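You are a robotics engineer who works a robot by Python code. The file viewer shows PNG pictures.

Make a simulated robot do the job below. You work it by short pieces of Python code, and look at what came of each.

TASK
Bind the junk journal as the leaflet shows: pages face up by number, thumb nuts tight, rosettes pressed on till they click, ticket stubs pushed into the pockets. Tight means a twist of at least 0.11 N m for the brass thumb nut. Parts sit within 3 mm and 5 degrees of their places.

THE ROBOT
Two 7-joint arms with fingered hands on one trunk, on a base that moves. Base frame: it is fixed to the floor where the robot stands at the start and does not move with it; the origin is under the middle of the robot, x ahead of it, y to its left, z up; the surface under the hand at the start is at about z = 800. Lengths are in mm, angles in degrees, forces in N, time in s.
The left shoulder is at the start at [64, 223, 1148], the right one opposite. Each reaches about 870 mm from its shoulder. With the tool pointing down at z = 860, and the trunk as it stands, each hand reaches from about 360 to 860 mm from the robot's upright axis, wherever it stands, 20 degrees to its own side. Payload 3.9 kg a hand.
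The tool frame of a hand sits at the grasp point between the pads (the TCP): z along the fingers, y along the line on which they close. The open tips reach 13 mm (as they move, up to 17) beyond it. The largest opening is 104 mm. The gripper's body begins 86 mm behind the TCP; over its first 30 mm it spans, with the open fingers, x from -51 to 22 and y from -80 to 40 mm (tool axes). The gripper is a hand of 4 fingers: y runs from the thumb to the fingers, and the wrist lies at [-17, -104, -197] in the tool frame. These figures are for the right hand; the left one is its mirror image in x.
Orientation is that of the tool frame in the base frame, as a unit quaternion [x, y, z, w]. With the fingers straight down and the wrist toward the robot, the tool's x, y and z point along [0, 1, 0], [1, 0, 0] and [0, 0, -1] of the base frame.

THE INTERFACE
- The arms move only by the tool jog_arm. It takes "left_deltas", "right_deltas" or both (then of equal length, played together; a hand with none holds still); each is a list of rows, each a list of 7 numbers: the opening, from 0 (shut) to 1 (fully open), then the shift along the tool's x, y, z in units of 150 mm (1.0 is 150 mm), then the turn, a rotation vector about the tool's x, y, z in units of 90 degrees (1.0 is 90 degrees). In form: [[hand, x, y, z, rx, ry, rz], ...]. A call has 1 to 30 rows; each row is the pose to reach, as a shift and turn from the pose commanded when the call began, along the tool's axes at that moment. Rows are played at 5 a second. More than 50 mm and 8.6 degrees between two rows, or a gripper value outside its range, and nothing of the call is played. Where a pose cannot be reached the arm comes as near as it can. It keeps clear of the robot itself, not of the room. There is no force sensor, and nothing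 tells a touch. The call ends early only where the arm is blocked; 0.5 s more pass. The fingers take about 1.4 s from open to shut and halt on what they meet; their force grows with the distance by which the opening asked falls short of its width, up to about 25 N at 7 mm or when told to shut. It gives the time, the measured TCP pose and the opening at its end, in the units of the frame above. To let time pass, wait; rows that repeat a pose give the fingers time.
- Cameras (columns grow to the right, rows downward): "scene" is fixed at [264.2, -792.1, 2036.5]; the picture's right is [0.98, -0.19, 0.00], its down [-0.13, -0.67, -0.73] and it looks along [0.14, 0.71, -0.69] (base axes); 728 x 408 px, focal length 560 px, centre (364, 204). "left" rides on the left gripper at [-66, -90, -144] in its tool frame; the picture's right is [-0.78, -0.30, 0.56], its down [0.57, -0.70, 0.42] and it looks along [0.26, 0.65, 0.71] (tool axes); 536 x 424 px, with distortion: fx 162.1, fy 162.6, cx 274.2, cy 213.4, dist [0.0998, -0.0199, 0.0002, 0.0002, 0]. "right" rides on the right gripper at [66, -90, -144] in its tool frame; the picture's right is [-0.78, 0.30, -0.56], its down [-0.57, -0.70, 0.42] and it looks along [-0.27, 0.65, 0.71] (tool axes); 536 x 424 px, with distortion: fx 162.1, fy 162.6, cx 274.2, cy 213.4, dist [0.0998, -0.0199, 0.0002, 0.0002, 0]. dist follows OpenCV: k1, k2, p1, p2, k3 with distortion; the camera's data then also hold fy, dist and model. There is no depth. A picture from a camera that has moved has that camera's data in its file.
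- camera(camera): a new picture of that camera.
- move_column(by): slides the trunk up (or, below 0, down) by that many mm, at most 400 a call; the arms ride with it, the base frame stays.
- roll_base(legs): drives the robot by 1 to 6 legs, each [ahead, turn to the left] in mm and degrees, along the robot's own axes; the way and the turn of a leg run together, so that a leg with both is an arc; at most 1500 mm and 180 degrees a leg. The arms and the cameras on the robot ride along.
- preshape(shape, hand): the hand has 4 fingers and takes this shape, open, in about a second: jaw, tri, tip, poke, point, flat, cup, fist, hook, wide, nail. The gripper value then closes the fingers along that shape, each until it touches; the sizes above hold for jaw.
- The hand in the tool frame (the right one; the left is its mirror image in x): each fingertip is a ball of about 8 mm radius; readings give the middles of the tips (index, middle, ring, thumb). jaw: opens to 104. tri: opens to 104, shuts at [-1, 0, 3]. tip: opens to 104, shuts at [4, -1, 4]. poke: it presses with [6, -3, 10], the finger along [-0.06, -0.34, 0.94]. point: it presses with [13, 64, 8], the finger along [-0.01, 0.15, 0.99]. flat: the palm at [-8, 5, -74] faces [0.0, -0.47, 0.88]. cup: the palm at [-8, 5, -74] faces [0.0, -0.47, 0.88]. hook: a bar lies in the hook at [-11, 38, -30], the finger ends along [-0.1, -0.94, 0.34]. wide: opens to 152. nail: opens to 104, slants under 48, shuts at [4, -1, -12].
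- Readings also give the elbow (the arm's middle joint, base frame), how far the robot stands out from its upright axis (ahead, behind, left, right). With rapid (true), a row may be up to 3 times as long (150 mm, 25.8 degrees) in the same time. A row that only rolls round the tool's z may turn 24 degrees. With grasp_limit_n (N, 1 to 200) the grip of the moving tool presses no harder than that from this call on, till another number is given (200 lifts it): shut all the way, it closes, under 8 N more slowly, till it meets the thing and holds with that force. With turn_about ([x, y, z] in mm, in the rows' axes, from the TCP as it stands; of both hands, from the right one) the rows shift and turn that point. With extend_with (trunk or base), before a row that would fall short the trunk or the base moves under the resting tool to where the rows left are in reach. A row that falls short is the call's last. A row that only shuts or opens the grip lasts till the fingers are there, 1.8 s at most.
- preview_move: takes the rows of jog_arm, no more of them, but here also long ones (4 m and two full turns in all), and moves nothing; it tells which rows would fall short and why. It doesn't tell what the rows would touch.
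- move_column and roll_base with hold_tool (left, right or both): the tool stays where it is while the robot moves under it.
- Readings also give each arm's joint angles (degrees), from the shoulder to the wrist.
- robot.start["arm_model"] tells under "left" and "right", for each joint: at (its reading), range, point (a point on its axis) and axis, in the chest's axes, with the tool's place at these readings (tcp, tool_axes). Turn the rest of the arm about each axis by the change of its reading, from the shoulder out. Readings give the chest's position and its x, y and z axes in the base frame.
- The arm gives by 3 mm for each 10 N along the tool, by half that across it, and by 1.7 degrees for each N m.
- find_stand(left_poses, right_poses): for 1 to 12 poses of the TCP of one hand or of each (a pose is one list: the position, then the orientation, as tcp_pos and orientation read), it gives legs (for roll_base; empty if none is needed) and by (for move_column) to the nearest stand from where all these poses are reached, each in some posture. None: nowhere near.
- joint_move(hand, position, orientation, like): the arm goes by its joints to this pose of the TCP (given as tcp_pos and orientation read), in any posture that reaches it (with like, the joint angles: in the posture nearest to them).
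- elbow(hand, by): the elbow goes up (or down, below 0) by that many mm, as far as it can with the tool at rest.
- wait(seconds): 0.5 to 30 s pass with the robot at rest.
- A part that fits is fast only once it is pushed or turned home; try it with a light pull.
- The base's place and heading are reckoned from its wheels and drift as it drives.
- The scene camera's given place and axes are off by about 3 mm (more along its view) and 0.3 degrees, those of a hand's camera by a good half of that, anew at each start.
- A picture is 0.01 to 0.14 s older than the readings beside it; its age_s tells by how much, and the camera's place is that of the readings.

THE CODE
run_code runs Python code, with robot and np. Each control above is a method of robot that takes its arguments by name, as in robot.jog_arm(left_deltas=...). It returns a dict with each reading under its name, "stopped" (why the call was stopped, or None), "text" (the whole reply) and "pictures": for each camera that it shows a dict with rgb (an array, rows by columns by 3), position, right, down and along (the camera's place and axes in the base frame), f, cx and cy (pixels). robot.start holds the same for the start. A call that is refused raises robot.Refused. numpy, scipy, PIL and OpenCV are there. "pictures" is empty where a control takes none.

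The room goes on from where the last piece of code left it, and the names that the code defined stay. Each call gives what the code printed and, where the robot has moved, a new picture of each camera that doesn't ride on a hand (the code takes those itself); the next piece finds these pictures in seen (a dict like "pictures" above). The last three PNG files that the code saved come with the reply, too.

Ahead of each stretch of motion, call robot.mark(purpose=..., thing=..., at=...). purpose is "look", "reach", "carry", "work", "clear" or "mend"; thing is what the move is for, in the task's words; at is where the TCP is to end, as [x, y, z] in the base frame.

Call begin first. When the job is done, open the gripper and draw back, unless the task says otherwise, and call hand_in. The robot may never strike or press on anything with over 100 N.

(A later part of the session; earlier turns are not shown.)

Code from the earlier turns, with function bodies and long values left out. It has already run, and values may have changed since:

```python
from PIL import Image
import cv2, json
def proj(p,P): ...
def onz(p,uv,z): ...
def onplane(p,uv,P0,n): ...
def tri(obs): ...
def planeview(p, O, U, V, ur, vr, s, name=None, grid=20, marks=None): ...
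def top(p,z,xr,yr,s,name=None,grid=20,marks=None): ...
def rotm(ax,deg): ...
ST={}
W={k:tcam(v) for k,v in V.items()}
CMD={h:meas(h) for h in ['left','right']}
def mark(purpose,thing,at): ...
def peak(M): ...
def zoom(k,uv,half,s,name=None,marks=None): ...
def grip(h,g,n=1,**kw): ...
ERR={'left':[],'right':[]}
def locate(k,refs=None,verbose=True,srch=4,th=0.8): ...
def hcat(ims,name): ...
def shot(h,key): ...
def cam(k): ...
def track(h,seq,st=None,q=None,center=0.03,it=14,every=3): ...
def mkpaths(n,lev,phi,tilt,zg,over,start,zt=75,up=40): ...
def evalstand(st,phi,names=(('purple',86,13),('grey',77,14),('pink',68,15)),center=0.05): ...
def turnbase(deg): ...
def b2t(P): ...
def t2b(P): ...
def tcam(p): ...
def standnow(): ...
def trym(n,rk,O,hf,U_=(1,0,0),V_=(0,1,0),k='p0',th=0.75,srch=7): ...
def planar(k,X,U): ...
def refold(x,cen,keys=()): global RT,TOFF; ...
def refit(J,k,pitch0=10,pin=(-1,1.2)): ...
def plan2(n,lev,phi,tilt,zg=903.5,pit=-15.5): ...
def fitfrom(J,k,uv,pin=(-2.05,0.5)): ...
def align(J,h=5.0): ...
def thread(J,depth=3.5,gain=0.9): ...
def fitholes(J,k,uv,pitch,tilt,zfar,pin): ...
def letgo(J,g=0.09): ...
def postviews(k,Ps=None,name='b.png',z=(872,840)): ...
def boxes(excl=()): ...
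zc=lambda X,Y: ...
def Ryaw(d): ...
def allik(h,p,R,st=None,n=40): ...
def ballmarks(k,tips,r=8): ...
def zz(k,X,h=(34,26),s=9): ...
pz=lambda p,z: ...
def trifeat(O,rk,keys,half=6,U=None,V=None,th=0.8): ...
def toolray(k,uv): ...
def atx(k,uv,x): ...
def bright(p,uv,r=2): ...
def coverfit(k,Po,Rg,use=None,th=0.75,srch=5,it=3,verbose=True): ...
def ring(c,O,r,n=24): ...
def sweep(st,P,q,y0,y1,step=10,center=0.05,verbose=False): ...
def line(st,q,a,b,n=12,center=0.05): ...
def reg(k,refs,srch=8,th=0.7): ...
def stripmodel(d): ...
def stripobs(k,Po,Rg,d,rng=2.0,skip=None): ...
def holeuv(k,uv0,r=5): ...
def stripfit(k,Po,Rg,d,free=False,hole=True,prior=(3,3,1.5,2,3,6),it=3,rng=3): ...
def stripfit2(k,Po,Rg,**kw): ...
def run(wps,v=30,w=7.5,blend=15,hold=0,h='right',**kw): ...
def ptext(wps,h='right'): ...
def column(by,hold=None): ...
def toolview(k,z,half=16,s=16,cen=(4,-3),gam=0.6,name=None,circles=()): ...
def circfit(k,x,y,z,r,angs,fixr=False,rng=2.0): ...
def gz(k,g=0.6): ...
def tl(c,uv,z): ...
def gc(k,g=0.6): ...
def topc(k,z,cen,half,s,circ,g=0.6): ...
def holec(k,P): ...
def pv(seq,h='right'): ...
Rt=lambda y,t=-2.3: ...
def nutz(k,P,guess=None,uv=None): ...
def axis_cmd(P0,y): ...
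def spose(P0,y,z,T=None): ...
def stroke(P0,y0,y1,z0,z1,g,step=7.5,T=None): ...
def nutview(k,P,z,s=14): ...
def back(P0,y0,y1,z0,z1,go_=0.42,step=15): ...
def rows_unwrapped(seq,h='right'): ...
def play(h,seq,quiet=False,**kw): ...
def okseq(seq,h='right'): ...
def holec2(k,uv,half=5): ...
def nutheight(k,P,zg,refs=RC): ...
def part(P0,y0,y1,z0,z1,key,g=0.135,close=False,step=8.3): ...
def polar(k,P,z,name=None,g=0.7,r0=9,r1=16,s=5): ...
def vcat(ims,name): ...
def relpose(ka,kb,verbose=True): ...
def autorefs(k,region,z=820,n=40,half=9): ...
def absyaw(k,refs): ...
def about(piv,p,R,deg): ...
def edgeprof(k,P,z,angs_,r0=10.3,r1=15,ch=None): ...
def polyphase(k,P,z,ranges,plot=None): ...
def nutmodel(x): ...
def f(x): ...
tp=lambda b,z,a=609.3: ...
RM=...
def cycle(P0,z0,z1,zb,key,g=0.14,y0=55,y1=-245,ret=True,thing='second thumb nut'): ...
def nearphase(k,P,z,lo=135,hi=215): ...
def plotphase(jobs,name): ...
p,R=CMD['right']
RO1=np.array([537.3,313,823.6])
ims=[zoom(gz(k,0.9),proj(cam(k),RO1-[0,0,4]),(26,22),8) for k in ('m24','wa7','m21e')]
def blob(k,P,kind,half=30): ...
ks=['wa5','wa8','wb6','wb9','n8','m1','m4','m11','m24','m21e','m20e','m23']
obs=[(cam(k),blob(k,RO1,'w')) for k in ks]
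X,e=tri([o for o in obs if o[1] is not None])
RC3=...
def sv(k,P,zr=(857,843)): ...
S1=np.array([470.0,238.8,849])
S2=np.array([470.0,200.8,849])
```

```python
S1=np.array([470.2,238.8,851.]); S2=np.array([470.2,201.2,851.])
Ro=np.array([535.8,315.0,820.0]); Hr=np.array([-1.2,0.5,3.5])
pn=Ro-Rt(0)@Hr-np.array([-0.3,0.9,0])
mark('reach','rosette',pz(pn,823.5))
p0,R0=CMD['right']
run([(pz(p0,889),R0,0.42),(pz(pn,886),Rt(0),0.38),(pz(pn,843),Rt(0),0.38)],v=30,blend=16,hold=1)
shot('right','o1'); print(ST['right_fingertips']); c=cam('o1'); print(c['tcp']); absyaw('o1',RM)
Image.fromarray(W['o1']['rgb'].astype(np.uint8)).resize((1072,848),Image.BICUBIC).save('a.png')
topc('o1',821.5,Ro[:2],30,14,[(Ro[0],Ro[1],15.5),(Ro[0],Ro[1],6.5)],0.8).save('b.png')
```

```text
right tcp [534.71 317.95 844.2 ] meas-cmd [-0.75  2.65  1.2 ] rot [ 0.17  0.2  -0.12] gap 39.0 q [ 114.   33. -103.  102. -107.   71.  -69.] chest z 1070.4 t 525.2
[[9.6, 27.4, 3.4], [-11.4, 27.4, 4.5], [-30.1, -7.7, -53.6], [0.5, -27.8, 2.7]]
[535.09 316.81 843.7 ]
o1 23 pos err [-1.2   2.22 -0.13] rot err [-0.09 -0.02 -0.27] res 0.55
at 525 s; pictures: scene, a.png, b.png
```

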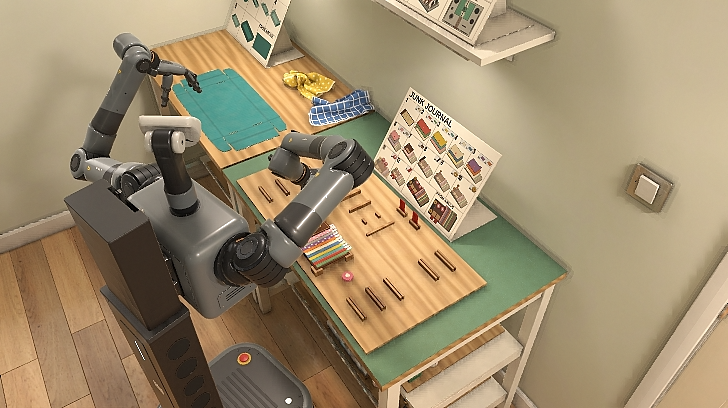

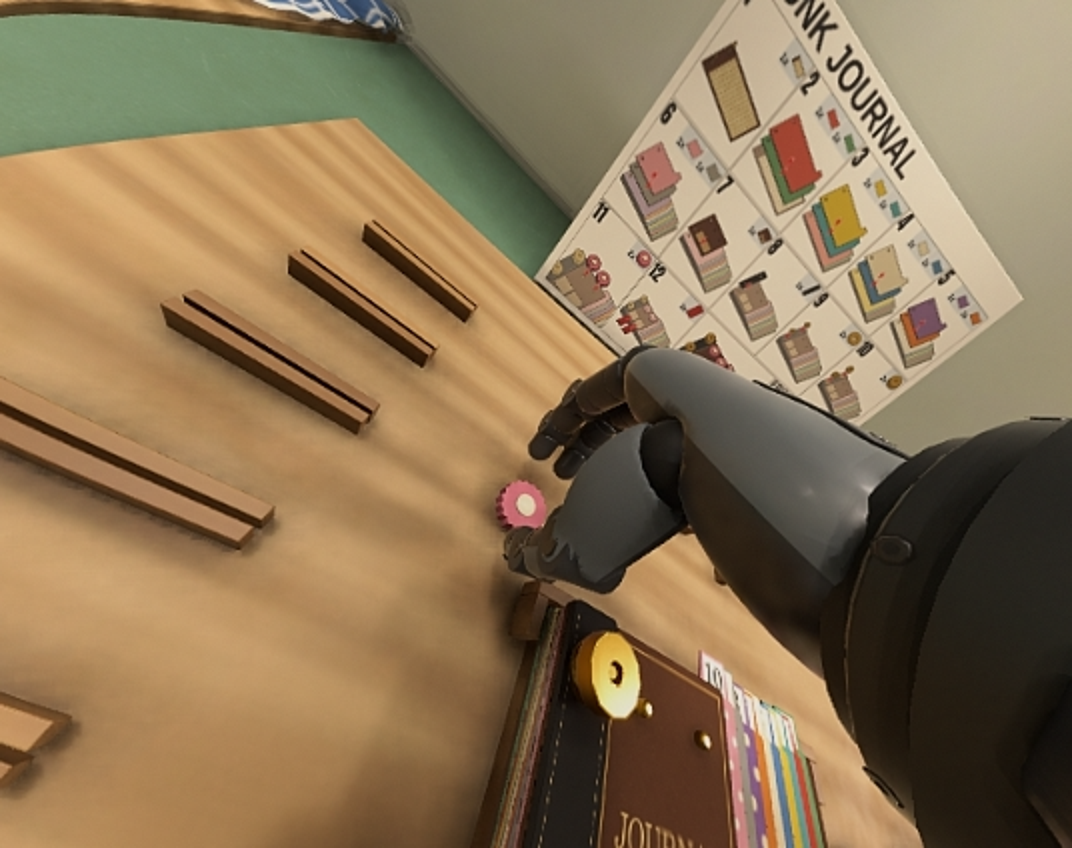

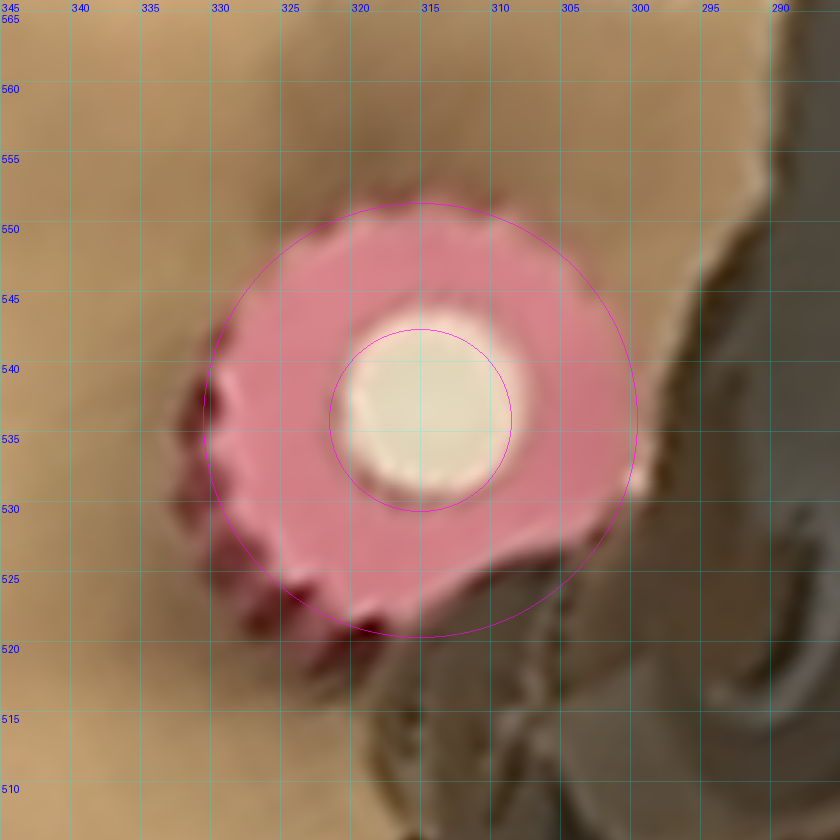

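```python
p0,R0=CMD['right']; pn=p0+[0.2,-0.7,0]
play('right',[(pz(pn,z),R0,0.38) for z in (835,828,824.3,822.7,822.7)])
shot('right','o2'); print(ST['right_fingertips']); relpose('o1','o2')
grip('right',0.235)
shot('right','o3')
hcat([zoom(gz(k,0.8),(269,247),(20,20),12) for k in ('o2','o3')],'b.png')
```

```text
right tcp [535.29 316.74 825.  ] meas-cmd [-0.37  2.14  2.3 ] rot [ 0.17  0.2  -0.12] gap 39.0 q [ 112.   32. -104.  101. -109.   71.  -67.] chest z 1070.3 t 526.5
[[9.6, 27.4, 3.4], [-11.4, 27.4, 4.5], [-30.1, -7.7, -53.6], [0.5, -27.8, 2.7]]
o1 o2 static 184 tcp shift [  0.53  -0.37 -21.02] rot [0.197, -0.804, -0.058] res 5.169
o1 o2 book 43 tcp shift [ -1.39   1.24 -11.02] rot [-2.61, 3.75, 0.366] res 8.058
right tcp [535.35 316.61 824.9 ] meas-cmd [-0.31  2.01  2.2 ] rot [ 0.17  0.2  -0.12] gap 24.3 q [ 112.   32. -104.  101. -109.   71.  -67.] chest z 1070.3 t 527.8
[[7.9, 15.3, 3.2], [-10.9, 18.8, 4.5], [-29.3, -7.7, -57.7], [1.1, -19.5, 2.3]]
at 528 s; pictures: scene, b.png
```

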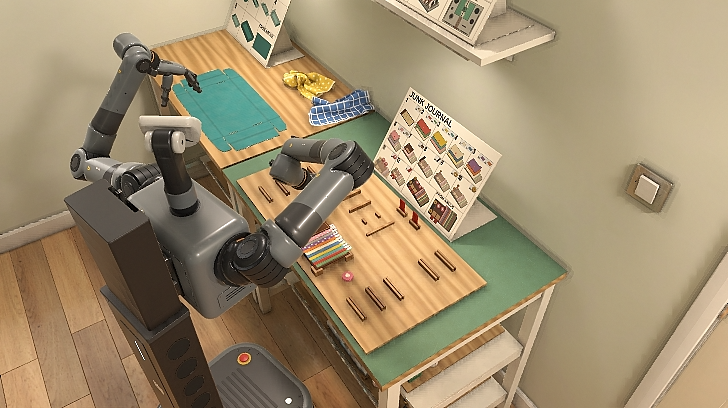

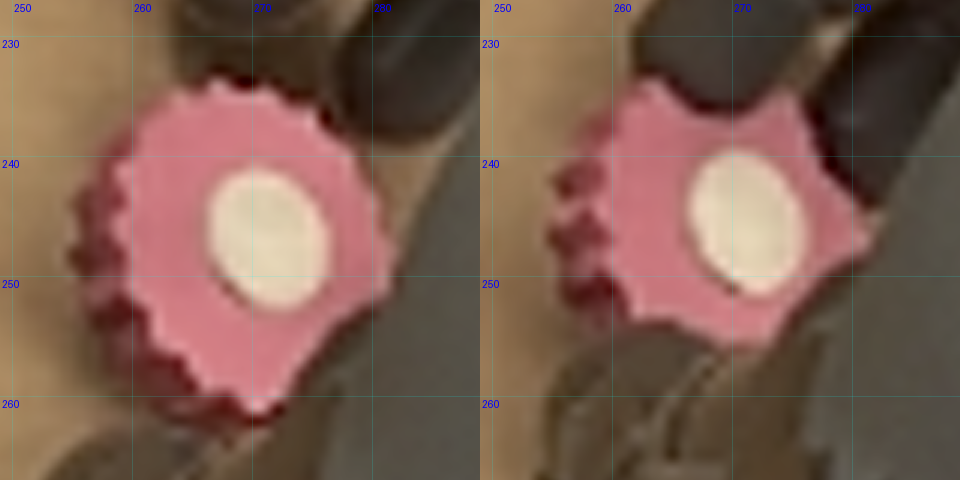

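```python
def whitefit(k,uv,half=9):
    im=W[k]['rgb'].astype(float); u0,v0=int(uv[0])-half,int(uv[1])-half; G=cv2.resize(im[v0:v0+2*half+1,u0:u0+2*half+1],None,fx=8,fy=8,interpolation=cv2.INTER_CUBIC)[...,1]
    hi=np.percentile(G,92); lo=np.median(G[G<np.percentile(G,55)]); m=(G>(hi+lo)/2).astype(np.uint8)
    n,lab,st,ce=cv2.connectedComponentsWithStats(m); i=lab[G.shape[0]//2,G.shape[1]//2]; cs,_=cv2.findContours((lab==i).astype(np.uint8),cv2.RETR_EXTERNAL,cv2.CHAIN_APPROX_NONE)
    P=(cs[0][:,0]+0.5)/8-0.5+[u0,v0]; e=cv2.fitEllipse(P.astype(np.float32)); return np.array(e[0]),np.array(e[1]),e[2],P
for k,uv in (('o1',(263,252)),('o2',(271.3,246.9)),('o3',(271.3,245.5))):
    ce,ax,an,P=whitefit(k,uv); c=cam(k); Q=np.array([onz(c,p,823.3) for p in P[::4]])[:,:2]; e=cv2.fitEllipse(Q.astype(np.float32))
    print(k,ce,ax,round(an),'on z=823.3:',np.round(e[0],2),np.round(e[1],2),round(e[2]),'tcp',c['tcp'])
t=ST['right_fingertips']; c=cam('o3')
zoom(gz('o3',0.8),(269,245),(22,22),22,'a.png',marks=ballmarks('o3',[t[i] for i in (0,1,3)],7)+ring(c,[537,315.3,821.3],15.3,40))
RO=autorefs('o1',lambda X:400<X[0]<760 and 380<X[1]<570,z=820,half=11); print(len(RO)); absyaw('o2',RO); absyaw('o3',RO); print(cam('o1')['tcp']-W['o1']['cmd'][0])
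```

```text
o1 [262.66 251.92] [ 8.77 11.01] 158 on z=823.3: [536.04 314.81] [12.53 12.66] 128 tcp [535.09 316.81 843.7 ]
o2 [271.34 246.77] [ 9.04 11.76] 152 on z=823.3: [536.02 314.59] [12.59 12.9 ] 19 tcp [534.84 316.44 825.2 ]
o3 [271.28 245.52] [ 8.72 11.9 ] 156 on z=823.3: [537.31 315.1 ] [12.37 12.93] 130 tcp [534.89 316.32 825.13]
24
o2 19 pos err [-0.1   1.6   1.62] rot err [-0.   -0.13 -0.11] res 0.1
o3 19 pos err [0.08 1.42 1.1 ] rot err [ 0.16 -0.26 -0.09] res 0.12
[-0.37  1.51  0.7 ]
at 528 s; pictures: a.png
```

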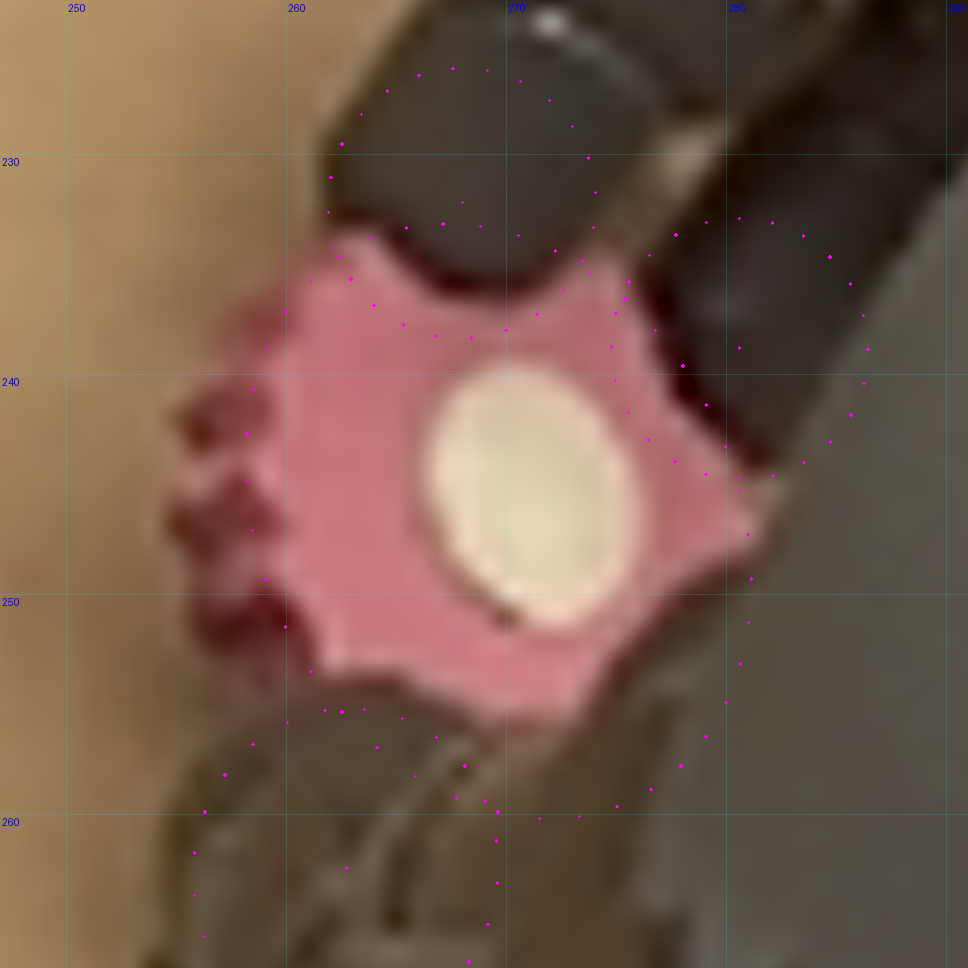

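```python
mark('carry','rosette',pz(S1,864))
play('right',[(pz(pn,z),R0,0.235) for z in (827,833,839)])
shot('right','o4'); print(ST['right_fingertips'])
def whitetool(k,uv,z):
    ce,ax,an,P=whitefit(k,uv); c=cam(k); Rr=c['R']@rotm([1,0,0],2.3); O=c['tcp']+Rr[:,2]*z
    Q=np.array([Rr.T@(onplane(c,p,O,Rr[:,2])-c['tcp']) for p in P[::4]])[:,:2]; e=cv2.fitEllipse(Q.astype(np.float32))
    print(k,'px',ce.round(2),'level-tool xy',np.round(e[0],2),'axes',np.round(e[1],2),round(e[2])); return np.array(e[0])
whitetool('o3',(271.3,245.5),0.5); whitetool('o4',(271.3,246),0.5)
hcat([zoom(gz(k,0.8),(269,247),(20,20),12) for k in ('o3','o4')],'b.png')
```

```text
right tcp [534.75 316.74 839.9 ] meas-cmd [-0.91  2.14  0.9 ] rot [ 0.17  0.2  -0.12] gap 22.7 q [ 114.   33. -104.  102. -108.   71.  -69.] chest z 1070.3 t 528.9
[[8.1, 17.6, 4.2], [-10.9, 18.8, 4.5], [-30.0, -6.5, -59.2], [-0.1, -21.8, 2.7]]
o3 px [271.28 245.52] level-tool xy [-0.61  1.53] axes [12.29 12.81] 141
o4 px [270.38 247.  ] level-tool xy [-0.17 -0.7 ] axes [12.36 12.63] 169
at 529 s; pictures: scene, b.png
```

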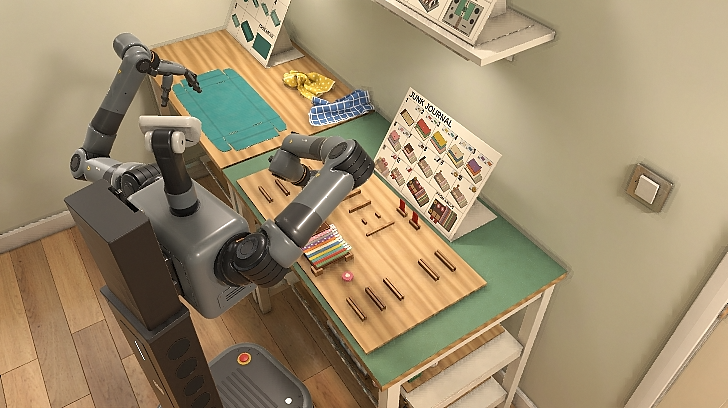

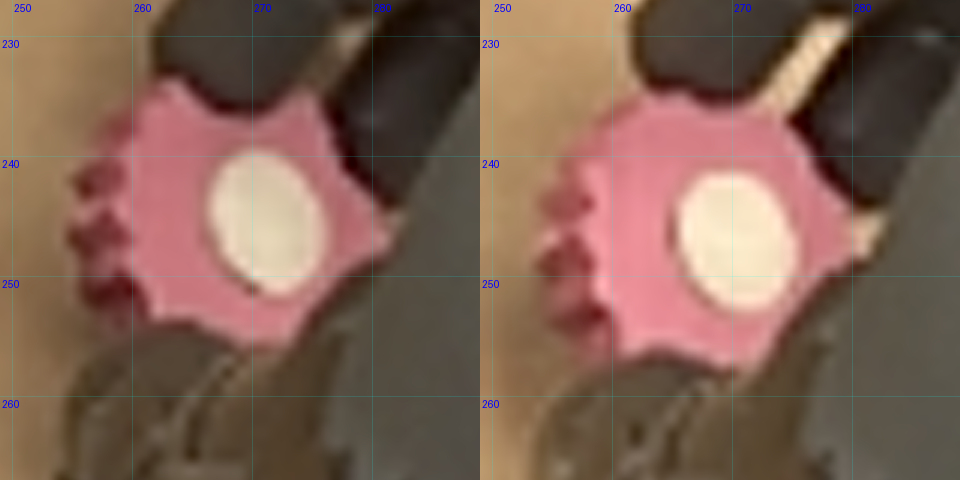

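```python
pt=np.array([S1[0]+0.2+0.4,S1[1]+0.6-1.5,873.0])
p0,R0=CMD['right']
run([(pz(p0,884)+[-4,-10,0],R0,0.235),(pz(pt,888)+[10,4,0],R0,0.235),(pt,R0,0.235)],v=26,blend=14,hold=1)
shot('right','o5'); print(ST['right_fingertips']); c=cam('o5'); print(c['tcp'])
whitetool('o5',(270.4,247),1.5)
Image.fromarray(W['o5']['rgb'].astype(np.uint8)).resize((1072,848),Image.BICUBIC).save('a.png')
zoom(gz('o5',0.8),(262,252),(26,22),18,'b.png',marks=ring(c,S1,2.5,12)+ring(c,pz(S1,847),2.5,12))
```

```text
right tcp [470.16 239.36 874.7 ] meas-cmd [-0.64  1.46  1.7 ] rot [ 0.33  0.17 -0.27] gap 24.1 q [ 119.   47. -102.  125. -106.   76.  -61.] chest z 1070.3 t 530.9
[[7.9, 19.0, 3.5], [-10.9, 18.8, 4.5], [-30.7, -6.6, -55.4], [-0.1, -22.7, 2.9]]
[470.18 238.97 875.1 ]
o5 px [270.11 247.43] level-tool xy [-0.51 -0.67] axes [12.4  12.76] 67
at 531 s; pictures: scene, a.png, b.png
```

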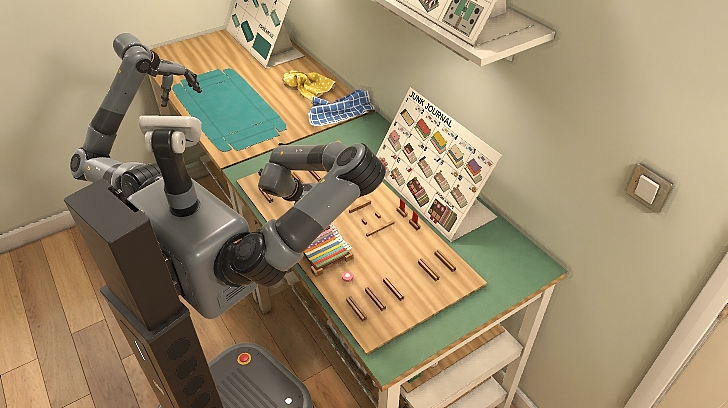

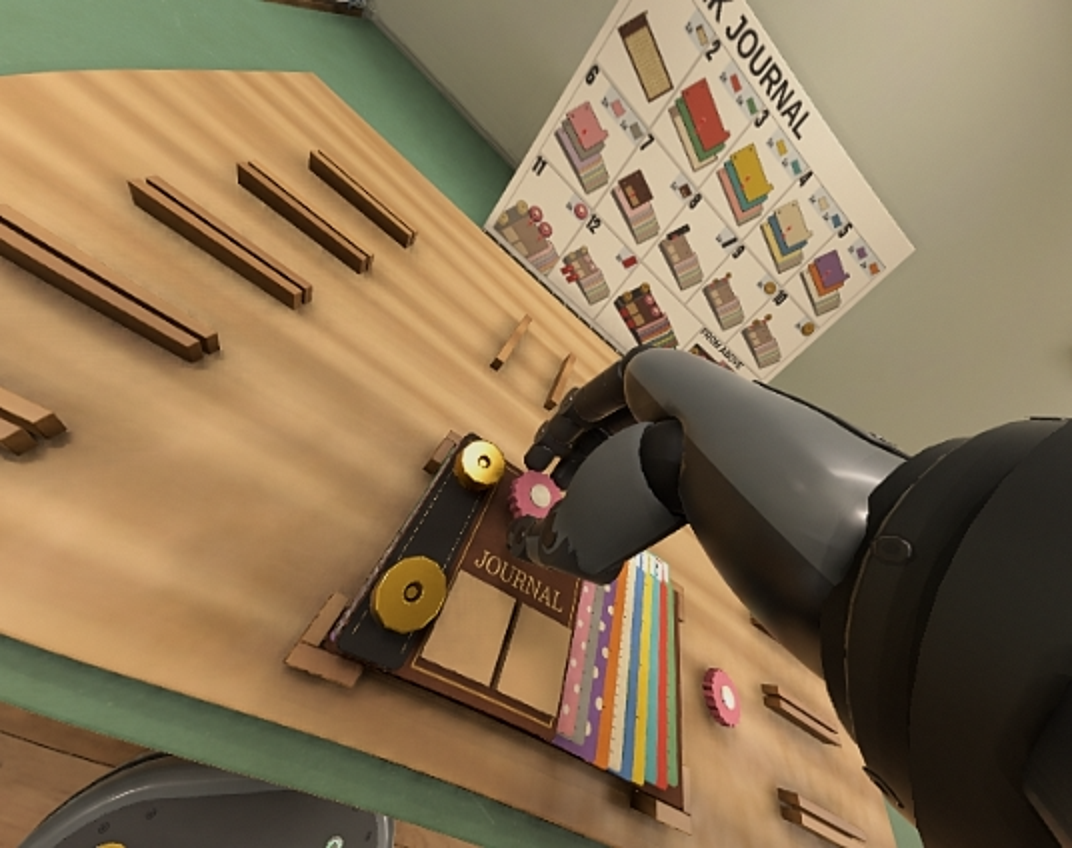

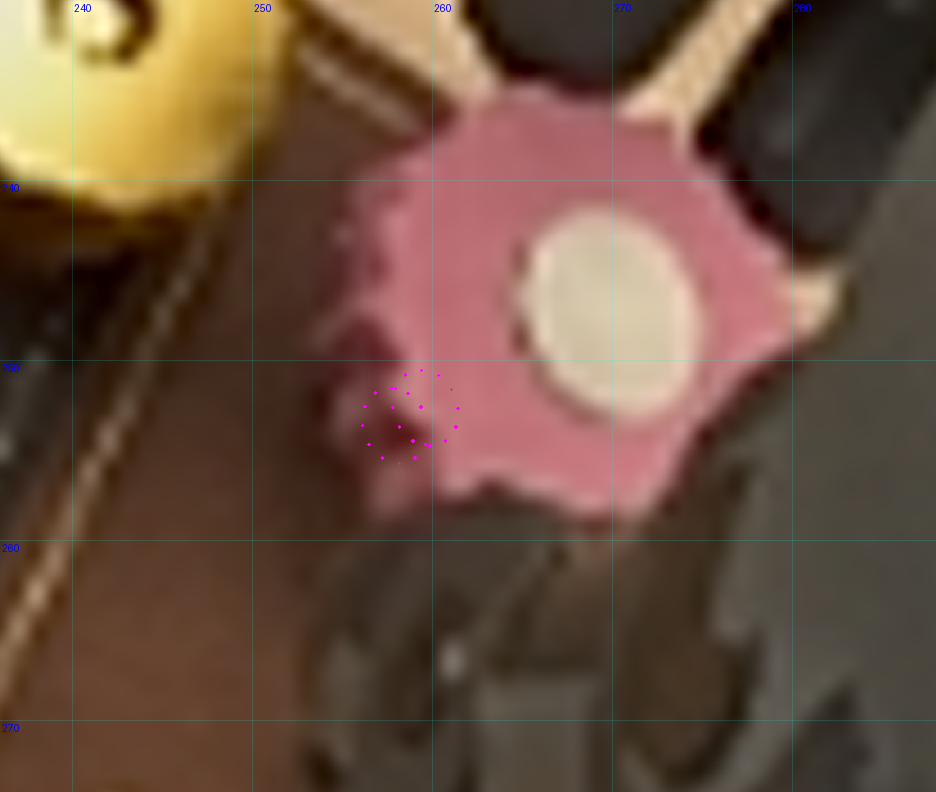

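```python
RC4=[('J','n5',np.array([434,243,847.]),7),('O','n5',np.array([434,234,847.]),7),('U','n5',np.array([434,222,847.]),7),('R','n5',np.array([434,210,847.]),7),('L','n5',np.array([434,196,847.]),7),('pk','n5',np.array([425,221,851.5]),5),('pk2','n5',np.array([391,221,851.5]),5),('c3','n5',np.array([388.5,185,847.]),5)]
c=locate('o5',RC4,th=0.7,srch=5); print(c['tcp'],c['tcp']-CMD['right'][0])
hcat([topc('o5',866.3,P,16,16,[(P[0],P[1],12.6),(P[0],P[1],3.2)],0.8) for P in ((471.8,272.7),(405.8,272.7))],'a.png')
top(gc('o5',0.7),847,(375,510),(170,300),7,'b.png',10,marks=[S1[:2],S2[:2]])
for z in (0.8,1.5,2.2):
    xy=whitetool('o5',(270.1,247.4),z); Rr=c['R']@rotm([1,0,0],2.3); print(c['tcp']+Rr@np.r_[xy,z])
```

```text
locate [-0.48 -0.62 -0.01 -0.01  0.03  0.01] {'J': (0.0, 0.01), 'O': (-0.11, -0.1), 'U': (-0.06, 0.06), 'R': (-0.06, 0.04), 'L': (-0.03, 0.05), 'pk': (0.28, -0.07), 'pk2': (0.31, 0.01)}
[469.64 238.33 875.06] [-1.16  0.43  2.06]
o5 px [270.11 247.43] level-tool xy [-0.18 -1.13] axes [12.34 12.7 ] 67
[468.5  238.16 874.27]
o5 px [270.11 247.43] level-tool xy [-0.51 -0.67] axes [12.4  12.76] 67
[468.97 237.83 873.56]
o5 px [270.11 247.43] level-tool xy [-0.84 -0.2 ] axes [12.46 12.83] 67
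[469.43 237.51 872.86]
at 531 s; pictures: a.png, b.png
```

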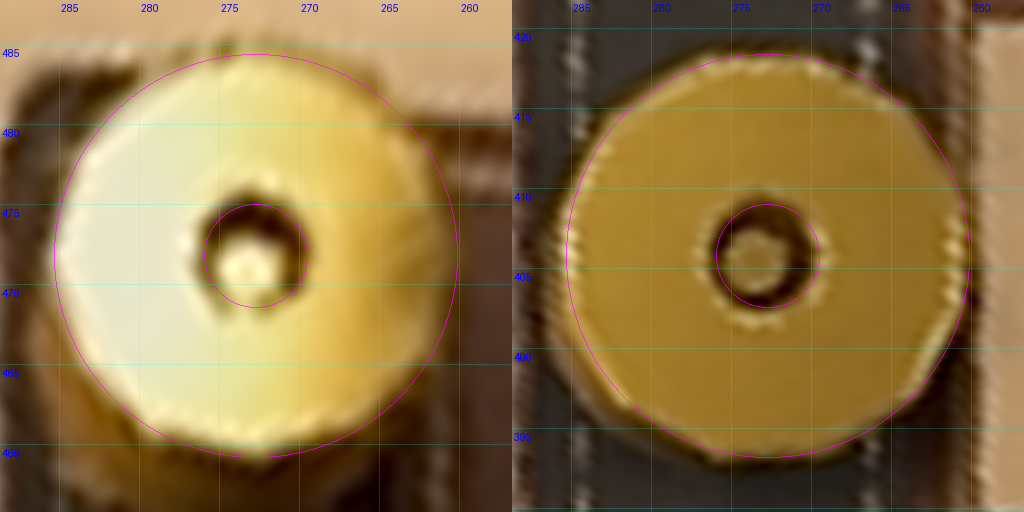

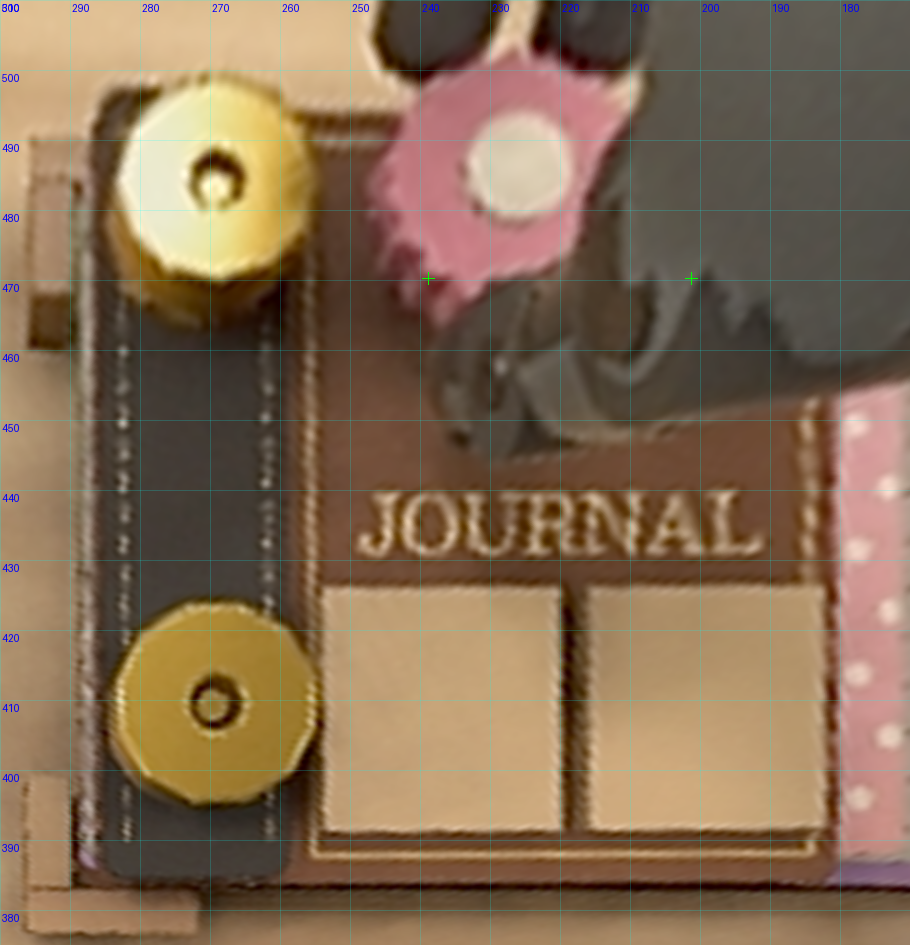

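```python
p0,R0=CMD['right']; pt=p0+[1.15,0.9,0]
play('right',[(pz(pt,z),R0,0.235) for z in (869,865,862.8,861.3,860,858.8)])
shot('right','o6'); print(ST['right_fingertips']); c=locate('o6',RC4,th=0.7,srch=5); print(c['tcp'],c['tcp']-CMD['right'][0])
ce,ax,an,P=whitefit('o6',(270.5,247)); nutz('o6',S1,uv=ce); whitetool('o6',(270.5,247),1.5)
hcat([zoom(gz(k,0.8),(267,248),(20,20),12) for k in ('o5','o6')],'b.png')
```

```text
right tcp [471.13 241.45 860.9 ] meas-cmd [-0.82  2.65  2.1 ] rot [ 0.33  0.17 -0.12] gap 24.2 q [ 118.   45. -103.  124. -108.   76.  -60.] chest z 1070.4 t 533.0
[[7.9, 19.0, 3.5], [-10.9, 18.8, 4.5], [-30.7, -6.6, -55.4], [-0.1, -22.7, 2.9]]
locate [ 0.38 -0.3   0.5  -0.    0.01 -0.  ] {'J': (0.02, -0.12), 'O': (-0.17, -0.01), 'U': (-0.07, 0.02), 'R': (0.02, 0.06), 'L': (-0.11, 0.2), 'pk': (0.34, -0.2), 'pk2': (0.31, 0.03)}
[471.15 239.87 860.48] [-0.8   1.07  1.68]
o6 hole [271.19 247.21] on axis at [470.33 238.98 860.47] miss [0.13 0.18] tool [-0.89 -0.82 -0.02]
o6 px [271.19 247.21] level-tool xy [-1.66  0.34] axes [12.67 12.99] 78
at 533 s; pictures: scene, b.png
```

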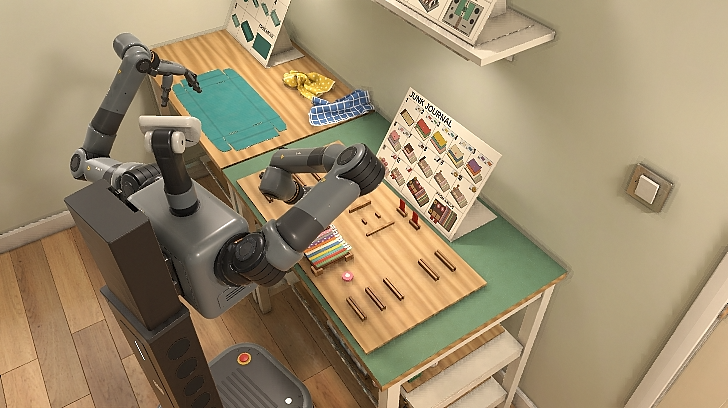

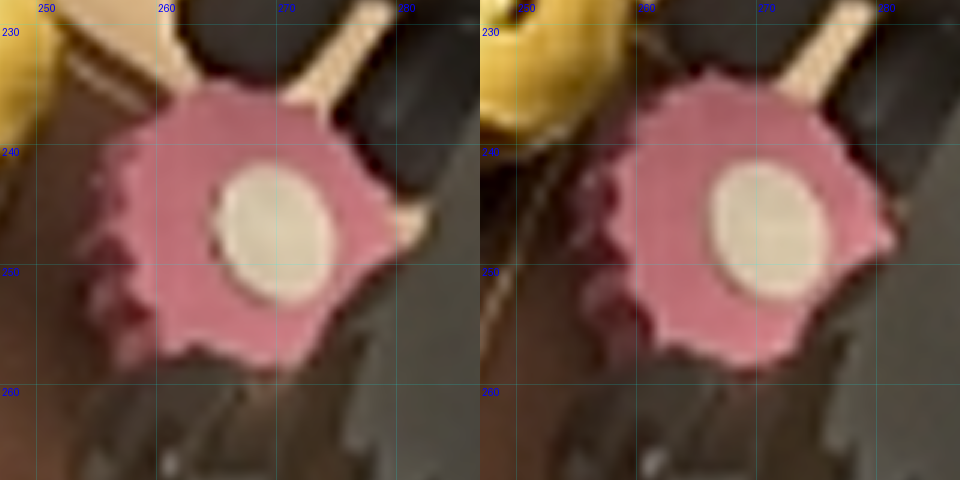

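```python
p0,R0=CMD['right']
idx=np.array([7,8,4.]); offc=np.array([-0.8,1.0,1.7])
pp=np.array([470.3,238.9,0])-R0@idx-offc
mark('work','rosette',pz(pp,864))
play('right',[(p0,R0,0.34),(pz(p0,866),R0,0.34),(pz(0.6*p0+0.4*pp,875),R0,0.25),(pz(pp,877),R0,0.0),(pz(pp,877),R0,0.0)],quiet=True)
shot('right','o7'); print(ST['right_fingertips']); c=locate('o7',RC4,th=0.7,srch=5,verbose=False); print(c['tcp'],'index',c['tcp']+c['R']@np.array(ST['right_fingertips'][0]))
zoom(gz('o7',0.8),(262,245),(24,24),18,'a.png',marks=ring(c,pz(S1,860.5),6.3,16)+ring(c,pz(S1,858.5),15.3,32))
```

```text
[[8.5, 11.4, 3.9], [-11.3, 7.9, 3.7], [-29.9, -6.9, -53.8], [-0.3, -15.0, 3.6]]
[461.63 231.92 877.49] index [473.18 240.41 874.04]
at 535 s; pictures: scene, a.png
```

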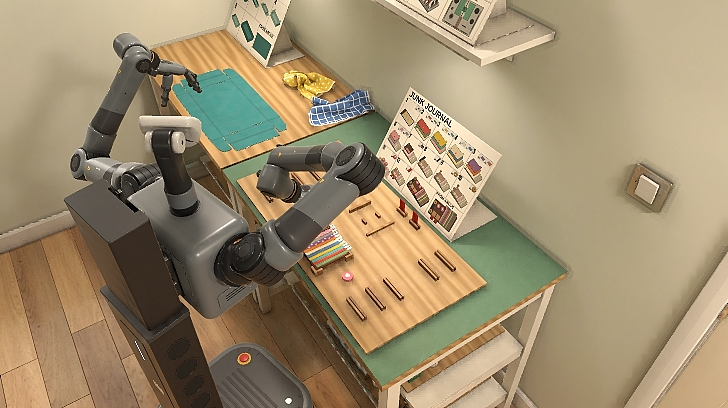

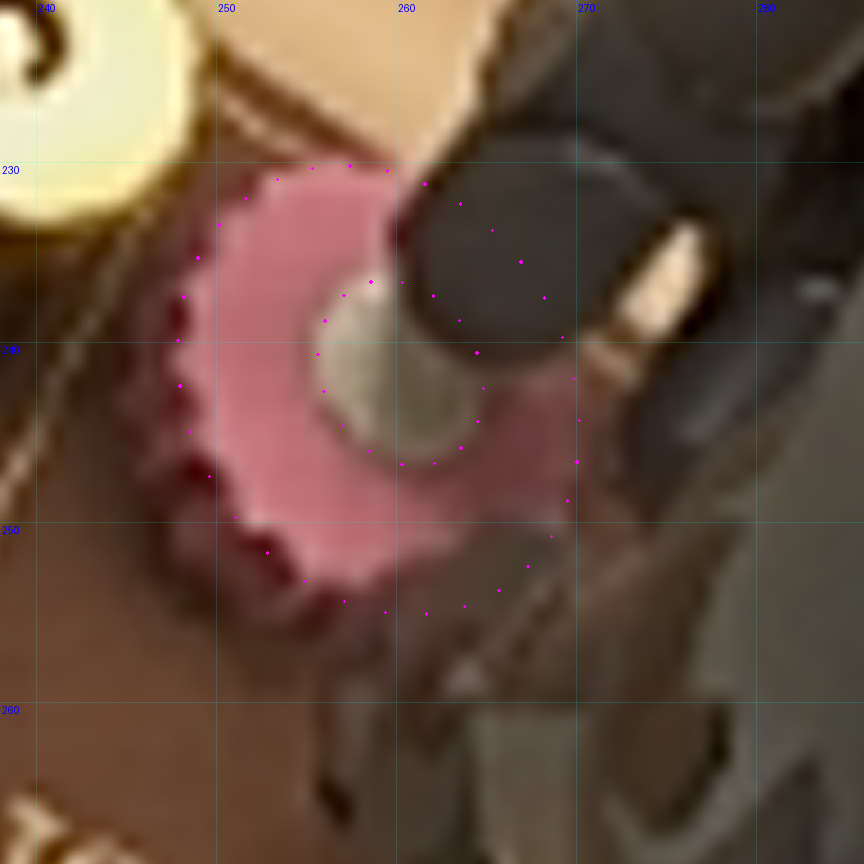

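```python
shot('right','o7b'); t=np.array(ST['right_fingertips']); print(t,ST['right_finger_gap'])
zoom(gz('o7b',0.8),(262,245),(24,24),18,'a.png',marks=ballmarks('o7b',t[[0,1,3]],7))
```

```text
[[  8.5  11.4   3.9]
 [-11.3   7.9   3.7]
 [-29.9  -6.9 -53.8]
 [ -0.3 -15.    3.6]] 6.6
at 535 s; pictures: a.png
```

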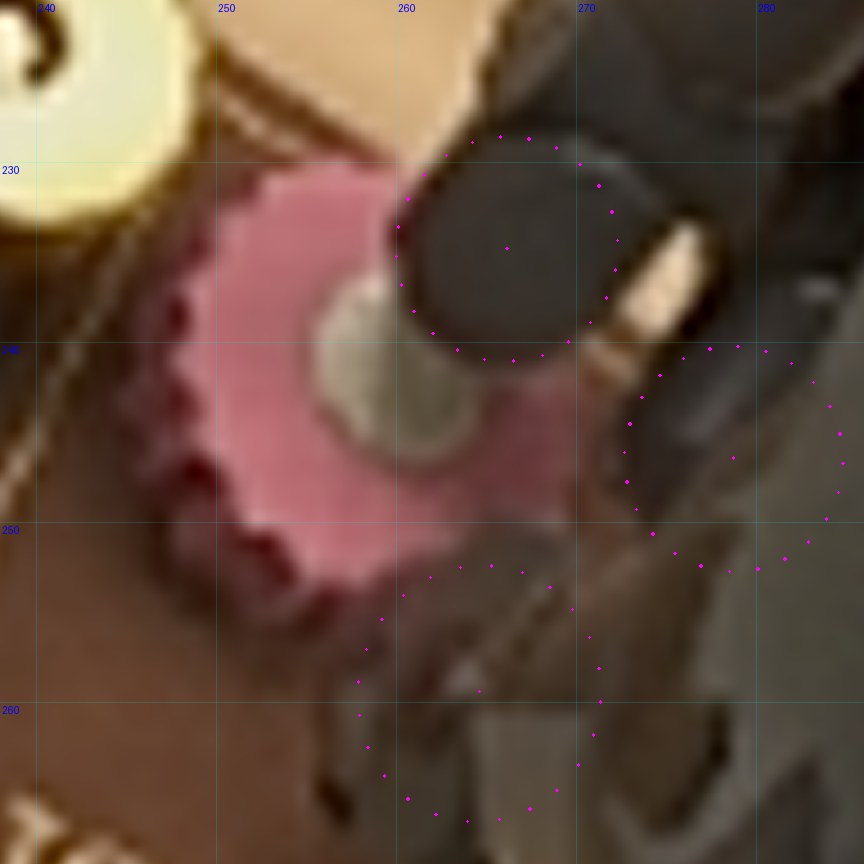

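```python
p0,R0=CMD['right']; pp=p0+[-1.8,-0.9,0]
play('right',[(pz(pp,z),R0,0.0) for z in (873.5,871,869,867,865,863.5,863.5)])
shot('right','o8'); t=np.array(ST['right_fingertips']); print(t); c=locate('o8',RC4,th=0.7,srch=5,verbose=False); print(c['tcp'],c['tcp']-CMD['right'][0],'index',c['tcp']+c['R']@t[0])
hcat([topc(k,858.5,S1[:2],22,12,[(S1[0],S1[1],15.3)],0.8) for k in ('o7','o8')],'a.png')
```

```text
right tcp [460.78 231.76 871.1 ] meas-cmd [-0.37  1.76  7.6 ] rot [ 0.58 -0.21 -0.17] gap 0.0 q [ 120.   47. -103.  127. -107.   76.  -58.] chest z 1069.9 t 537.2
[[  7.3   2.9   3.6]
 [-11.5   0.7   2.6]
 [-31.   -4.6 -64.4]
 [ -0.7  -4.6   0.3]]
[460.31 231.29 870.02] [-0.83  1.29  6.52] index [463.39 238.61 866.63]
at 537 s; pictures: scene, a.png
```

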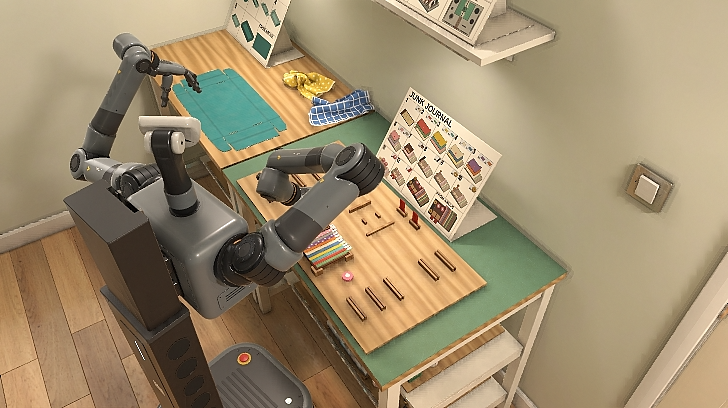

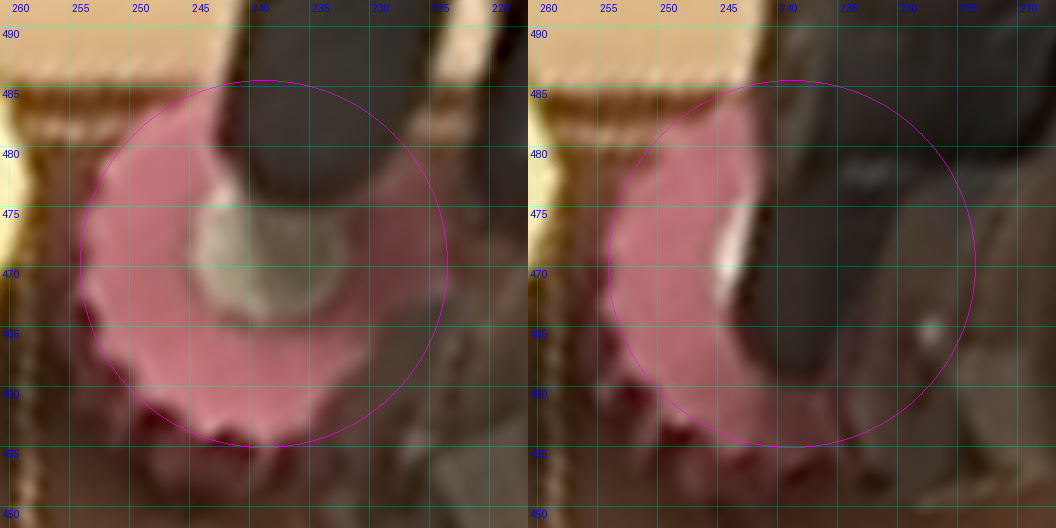

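```python
p0,R0=CMD['right']; pc=W['o6']['cmd'][0]+[-0.9,0.3,0]
mark('work','rosette',pz(pc,858))
play('right',[(pz(p0,870),R0,0.0),(pz(p0,875),R0,0.1),(pz(0.5*(p0+pc),876),R0,0.36),(pz(pc,873),R0,0.36),(pz(pc,870),R0,0.36)],quiet=True)
shot('right','o9'); print(ST['right_fingertips']); c=locate('o9',RC4,th=0.7,srch=5,verbose=False); print(c['tcp'],c['tcp']-CMD['right'][0])
def rosette(k,S,zg=859):
    c=cam(k); ce,ax,an,P=whitefit(k,proj(c,pz(S,zg))); X=nutz(k,S,uv=ce)
    Q=np.array([onz(c,p,X[2]) for p in P[::4]])[:,:2]; e=cv2.fitEllipse(Q.astype(np.float32)); print('   axes',np.round(e[1],2),round(e[2])); return X
X=rosette('o9',S1)
hcat([topc(k,z,S1[:2],22,12,[(S1[0],S1[1],15.3)],0.8) for k,z in (('o7',858.5),('o9',X[2]-2))],'a.png')
```

```text
[[8.7, 26.5, 3.7], [-11.5, 25.6, 4.6], [-29.7, -7.1, -53.5], [-0.2, -26.8, 3.1]]
[470.22 240.5  871.13] [-0.83  1.4   1.13]
o9 hole [266.18 250.26] on axis at [470.18 238.77 859.26] miss [-0.02 -0.03] tool [-1.78 -0.47 11.86]
   axes [12.35 12.65] 144
at 539 s; pictures: scene, a.png
```

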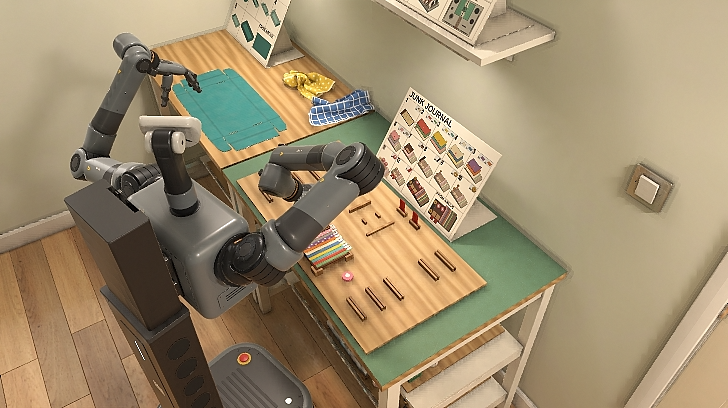

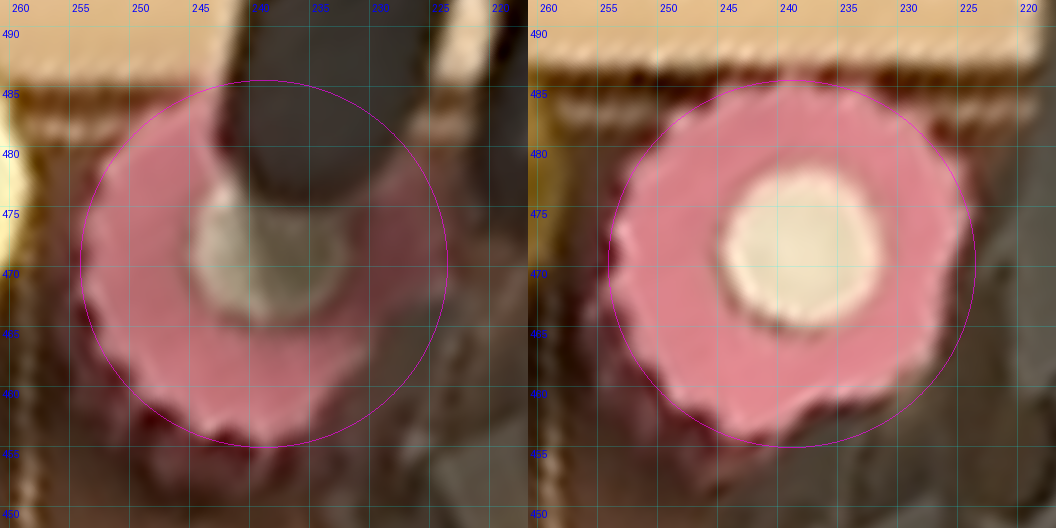

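```python
p0,R0=CMD['right']; pc=p0+[0.1,-0.4,0]
play('right',[(pz(pc,z),R0,0.36) for z in (864,860,858.3)]+[(pz(pc,858.3),R0,0.225)],quiet=True)
shot('right','o10'); print(ST['right_fingertips']); c=locate('o10',RC4,th=0.7,srch=5,verbose=False); print(c['tcp'],c['tcp']-CMD['right'][0]); rosette('o10',S1)
play('right',[(pz(pc,z),R0,0.225) for z in (859.8,861.3)])
shot('right','o11'); print(ST['right_fingertips']); c=locate('o11',RC4,th=0.7,srch=5,verbose=False); print(c['tcp'],c['tcp']-CMD['right'][0]); rosette('o11',S1)
relpose('o10','o11')
hcat([zoom(gz(k,0.8),(267,248),(20,20),12) for k in ('o10','o11')],'b.png')
```

```text
[[7.7, 17.9, 4.4], [-11.0, 17.6, 3.1], [-30.1, -7.0, -59.1], [0.0, -16.8, 1.5]]
[469.16 239.94 859.43] [-1.99  1.24  1.13]
o10 hole [271.98 246.36] on axis at [469.92 238.4  859.24] miss [-0.28 -0.4 ] tool [-1.54  0.75  0.2 ]
   axes [12.69 13.36] 161
right tcp [471.13 239.61 861.9 ] meas-cmd [-0.02  0.91  0.6 ] rot [ 0.17  0.2  -0.18] gap 23.0 q [ 119.   45. -103.  124. -108.   76.  -60.] chest z 1070.0 t 541.6
[[7.7, 17.9, 4.4], [-11.0, 17.6, 3.1], [-30.4, -5.1, -58.9], [0.2, -18.1, 2.1]]
[469.21 239.85 861.2 ] [-1.94  1.15 -0.1 ]
o11 hole [271.33 246.67] on axis at [469.92 238.4  859.91] miss [-0.28 -0.4 ] tool [-1.45  0.67  1.31]
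   axes [12.78 13.39] 172
o10 o11 static 215 tcp shift [-0.41 -0.06  0.8 ] rot [-0.011, -0.204, -0.039] res 0.039
o10 o11 book 57 tcp shift [-0.   -0.25  1.82] rot [-0.198, -0.204, 0.252] res 0.142
at 542 s; pictures: scene, b.png
```

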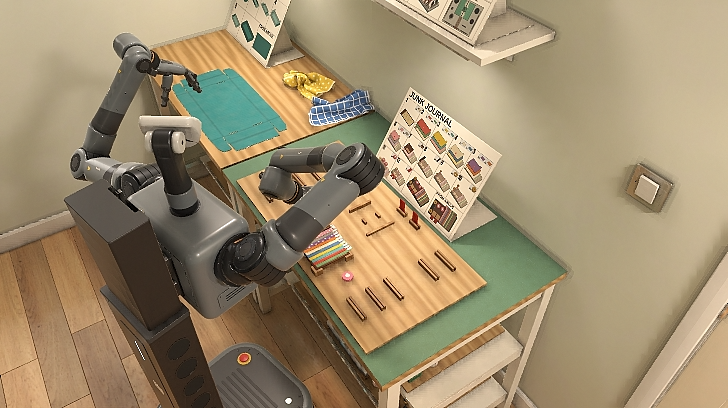

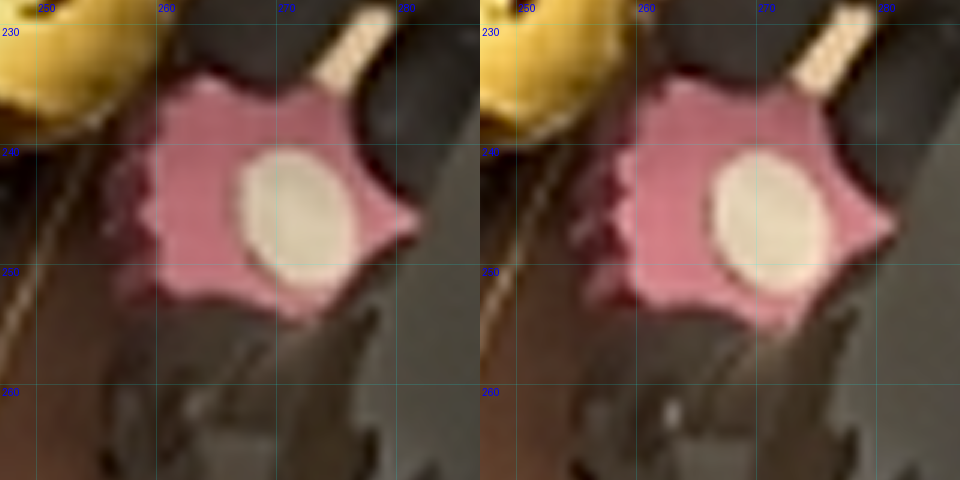

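```python
print(np.round(ERR['right'][-3:],1))
def shift(ka,kb,uv,half):
    A=cv2.cvtColor(W[ka]['rgb'].astype(np.uint8),cv2.COLOR_RGB2GRAY).astype(np.float32); B=cv2.cvtColor(W[kb]['rgb'].astype(np.uint8),cv2.COLOR_RGB2GRAY).astype(np.float32)
    up=lambda I,h:cv2.resize(I[int(uv[1])-h:int(uv[1])+h+1,int(uv[0])-h:int(uv[0])+h+1],None,fx=10,fy=10,interpolation=cv2.INTER_CUBIC)
    M=cv2.matchTemplate(up(B,half+3),up(A,half),cv2.TM_CCOEFF_NORMED); pk=peak(M); return (np.array(pk[:2])-30)/10,round(float(pk[2]),2)
c=cam('o10')
for n,P,h in (('white',pz(S1,859.3),7),('far nut',[471.8,272.7,866.3],11),('near nut',[405.8,272.7,866.3],16),('J',[434,243,847],7),('U',[434,222,847],7),('L',[434,196,847],7),('jig',[383,285,828],10),('rail',[592,294,824],7)):
    u=proj(c,np.array(P,float)); s,q=shift('o10','o11',u,h); dz=proj(c,np.array(P,float)-[0,0,1])-u; print(n,u.round(),s.round(2),q,'per mm of rise',dz.round(2),'=>',(s@dz/(dz@dz)).round(2))
```

```text
[[-0.4  2.9  2.4  0.2  0.2 -0.1]
 [-0.6  2.2  2.1  0.2  0.1 -0.1]
 [-0.   0.9  0.6  0.2  0.2 -0.2]]
white [272. 246.] [-0.52  0.33] 0.98 per mm of rise [-0.51  0.29] => 1.06
far nut [250. 225.] [-1.07  0.49] 0.97 per mm of rise [-0.46  0.4 ] => 1.87
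near nut [215. 293.] [-1.17 -0.08] 0.94 per mm of rise [-0.46  0.19] => 2.1
J [251. 279.] [-0.97  0.24] 0.95 per mm of rise [-0.48  0.19] => 1.91
U [268. 288.] [-0.96  0.2 ] 0.92 per mm of rise [-0.53  0.14] => 1.77
L [287. 300.] [-1.11  0.13] 0.91 per mm of rise [-0.59  0.09] => 1.87
jig [167. 326.] [-0.58 -0.73] 0.98 per mm of rise [-0.2   0.02] => 2.64
rail [255. 175.] [-0.75  0.5 ] 0.99 per mm of rise [-0.29  0.37] => 1.8
at 542 s; pictures: none, as the robot has not moved
```

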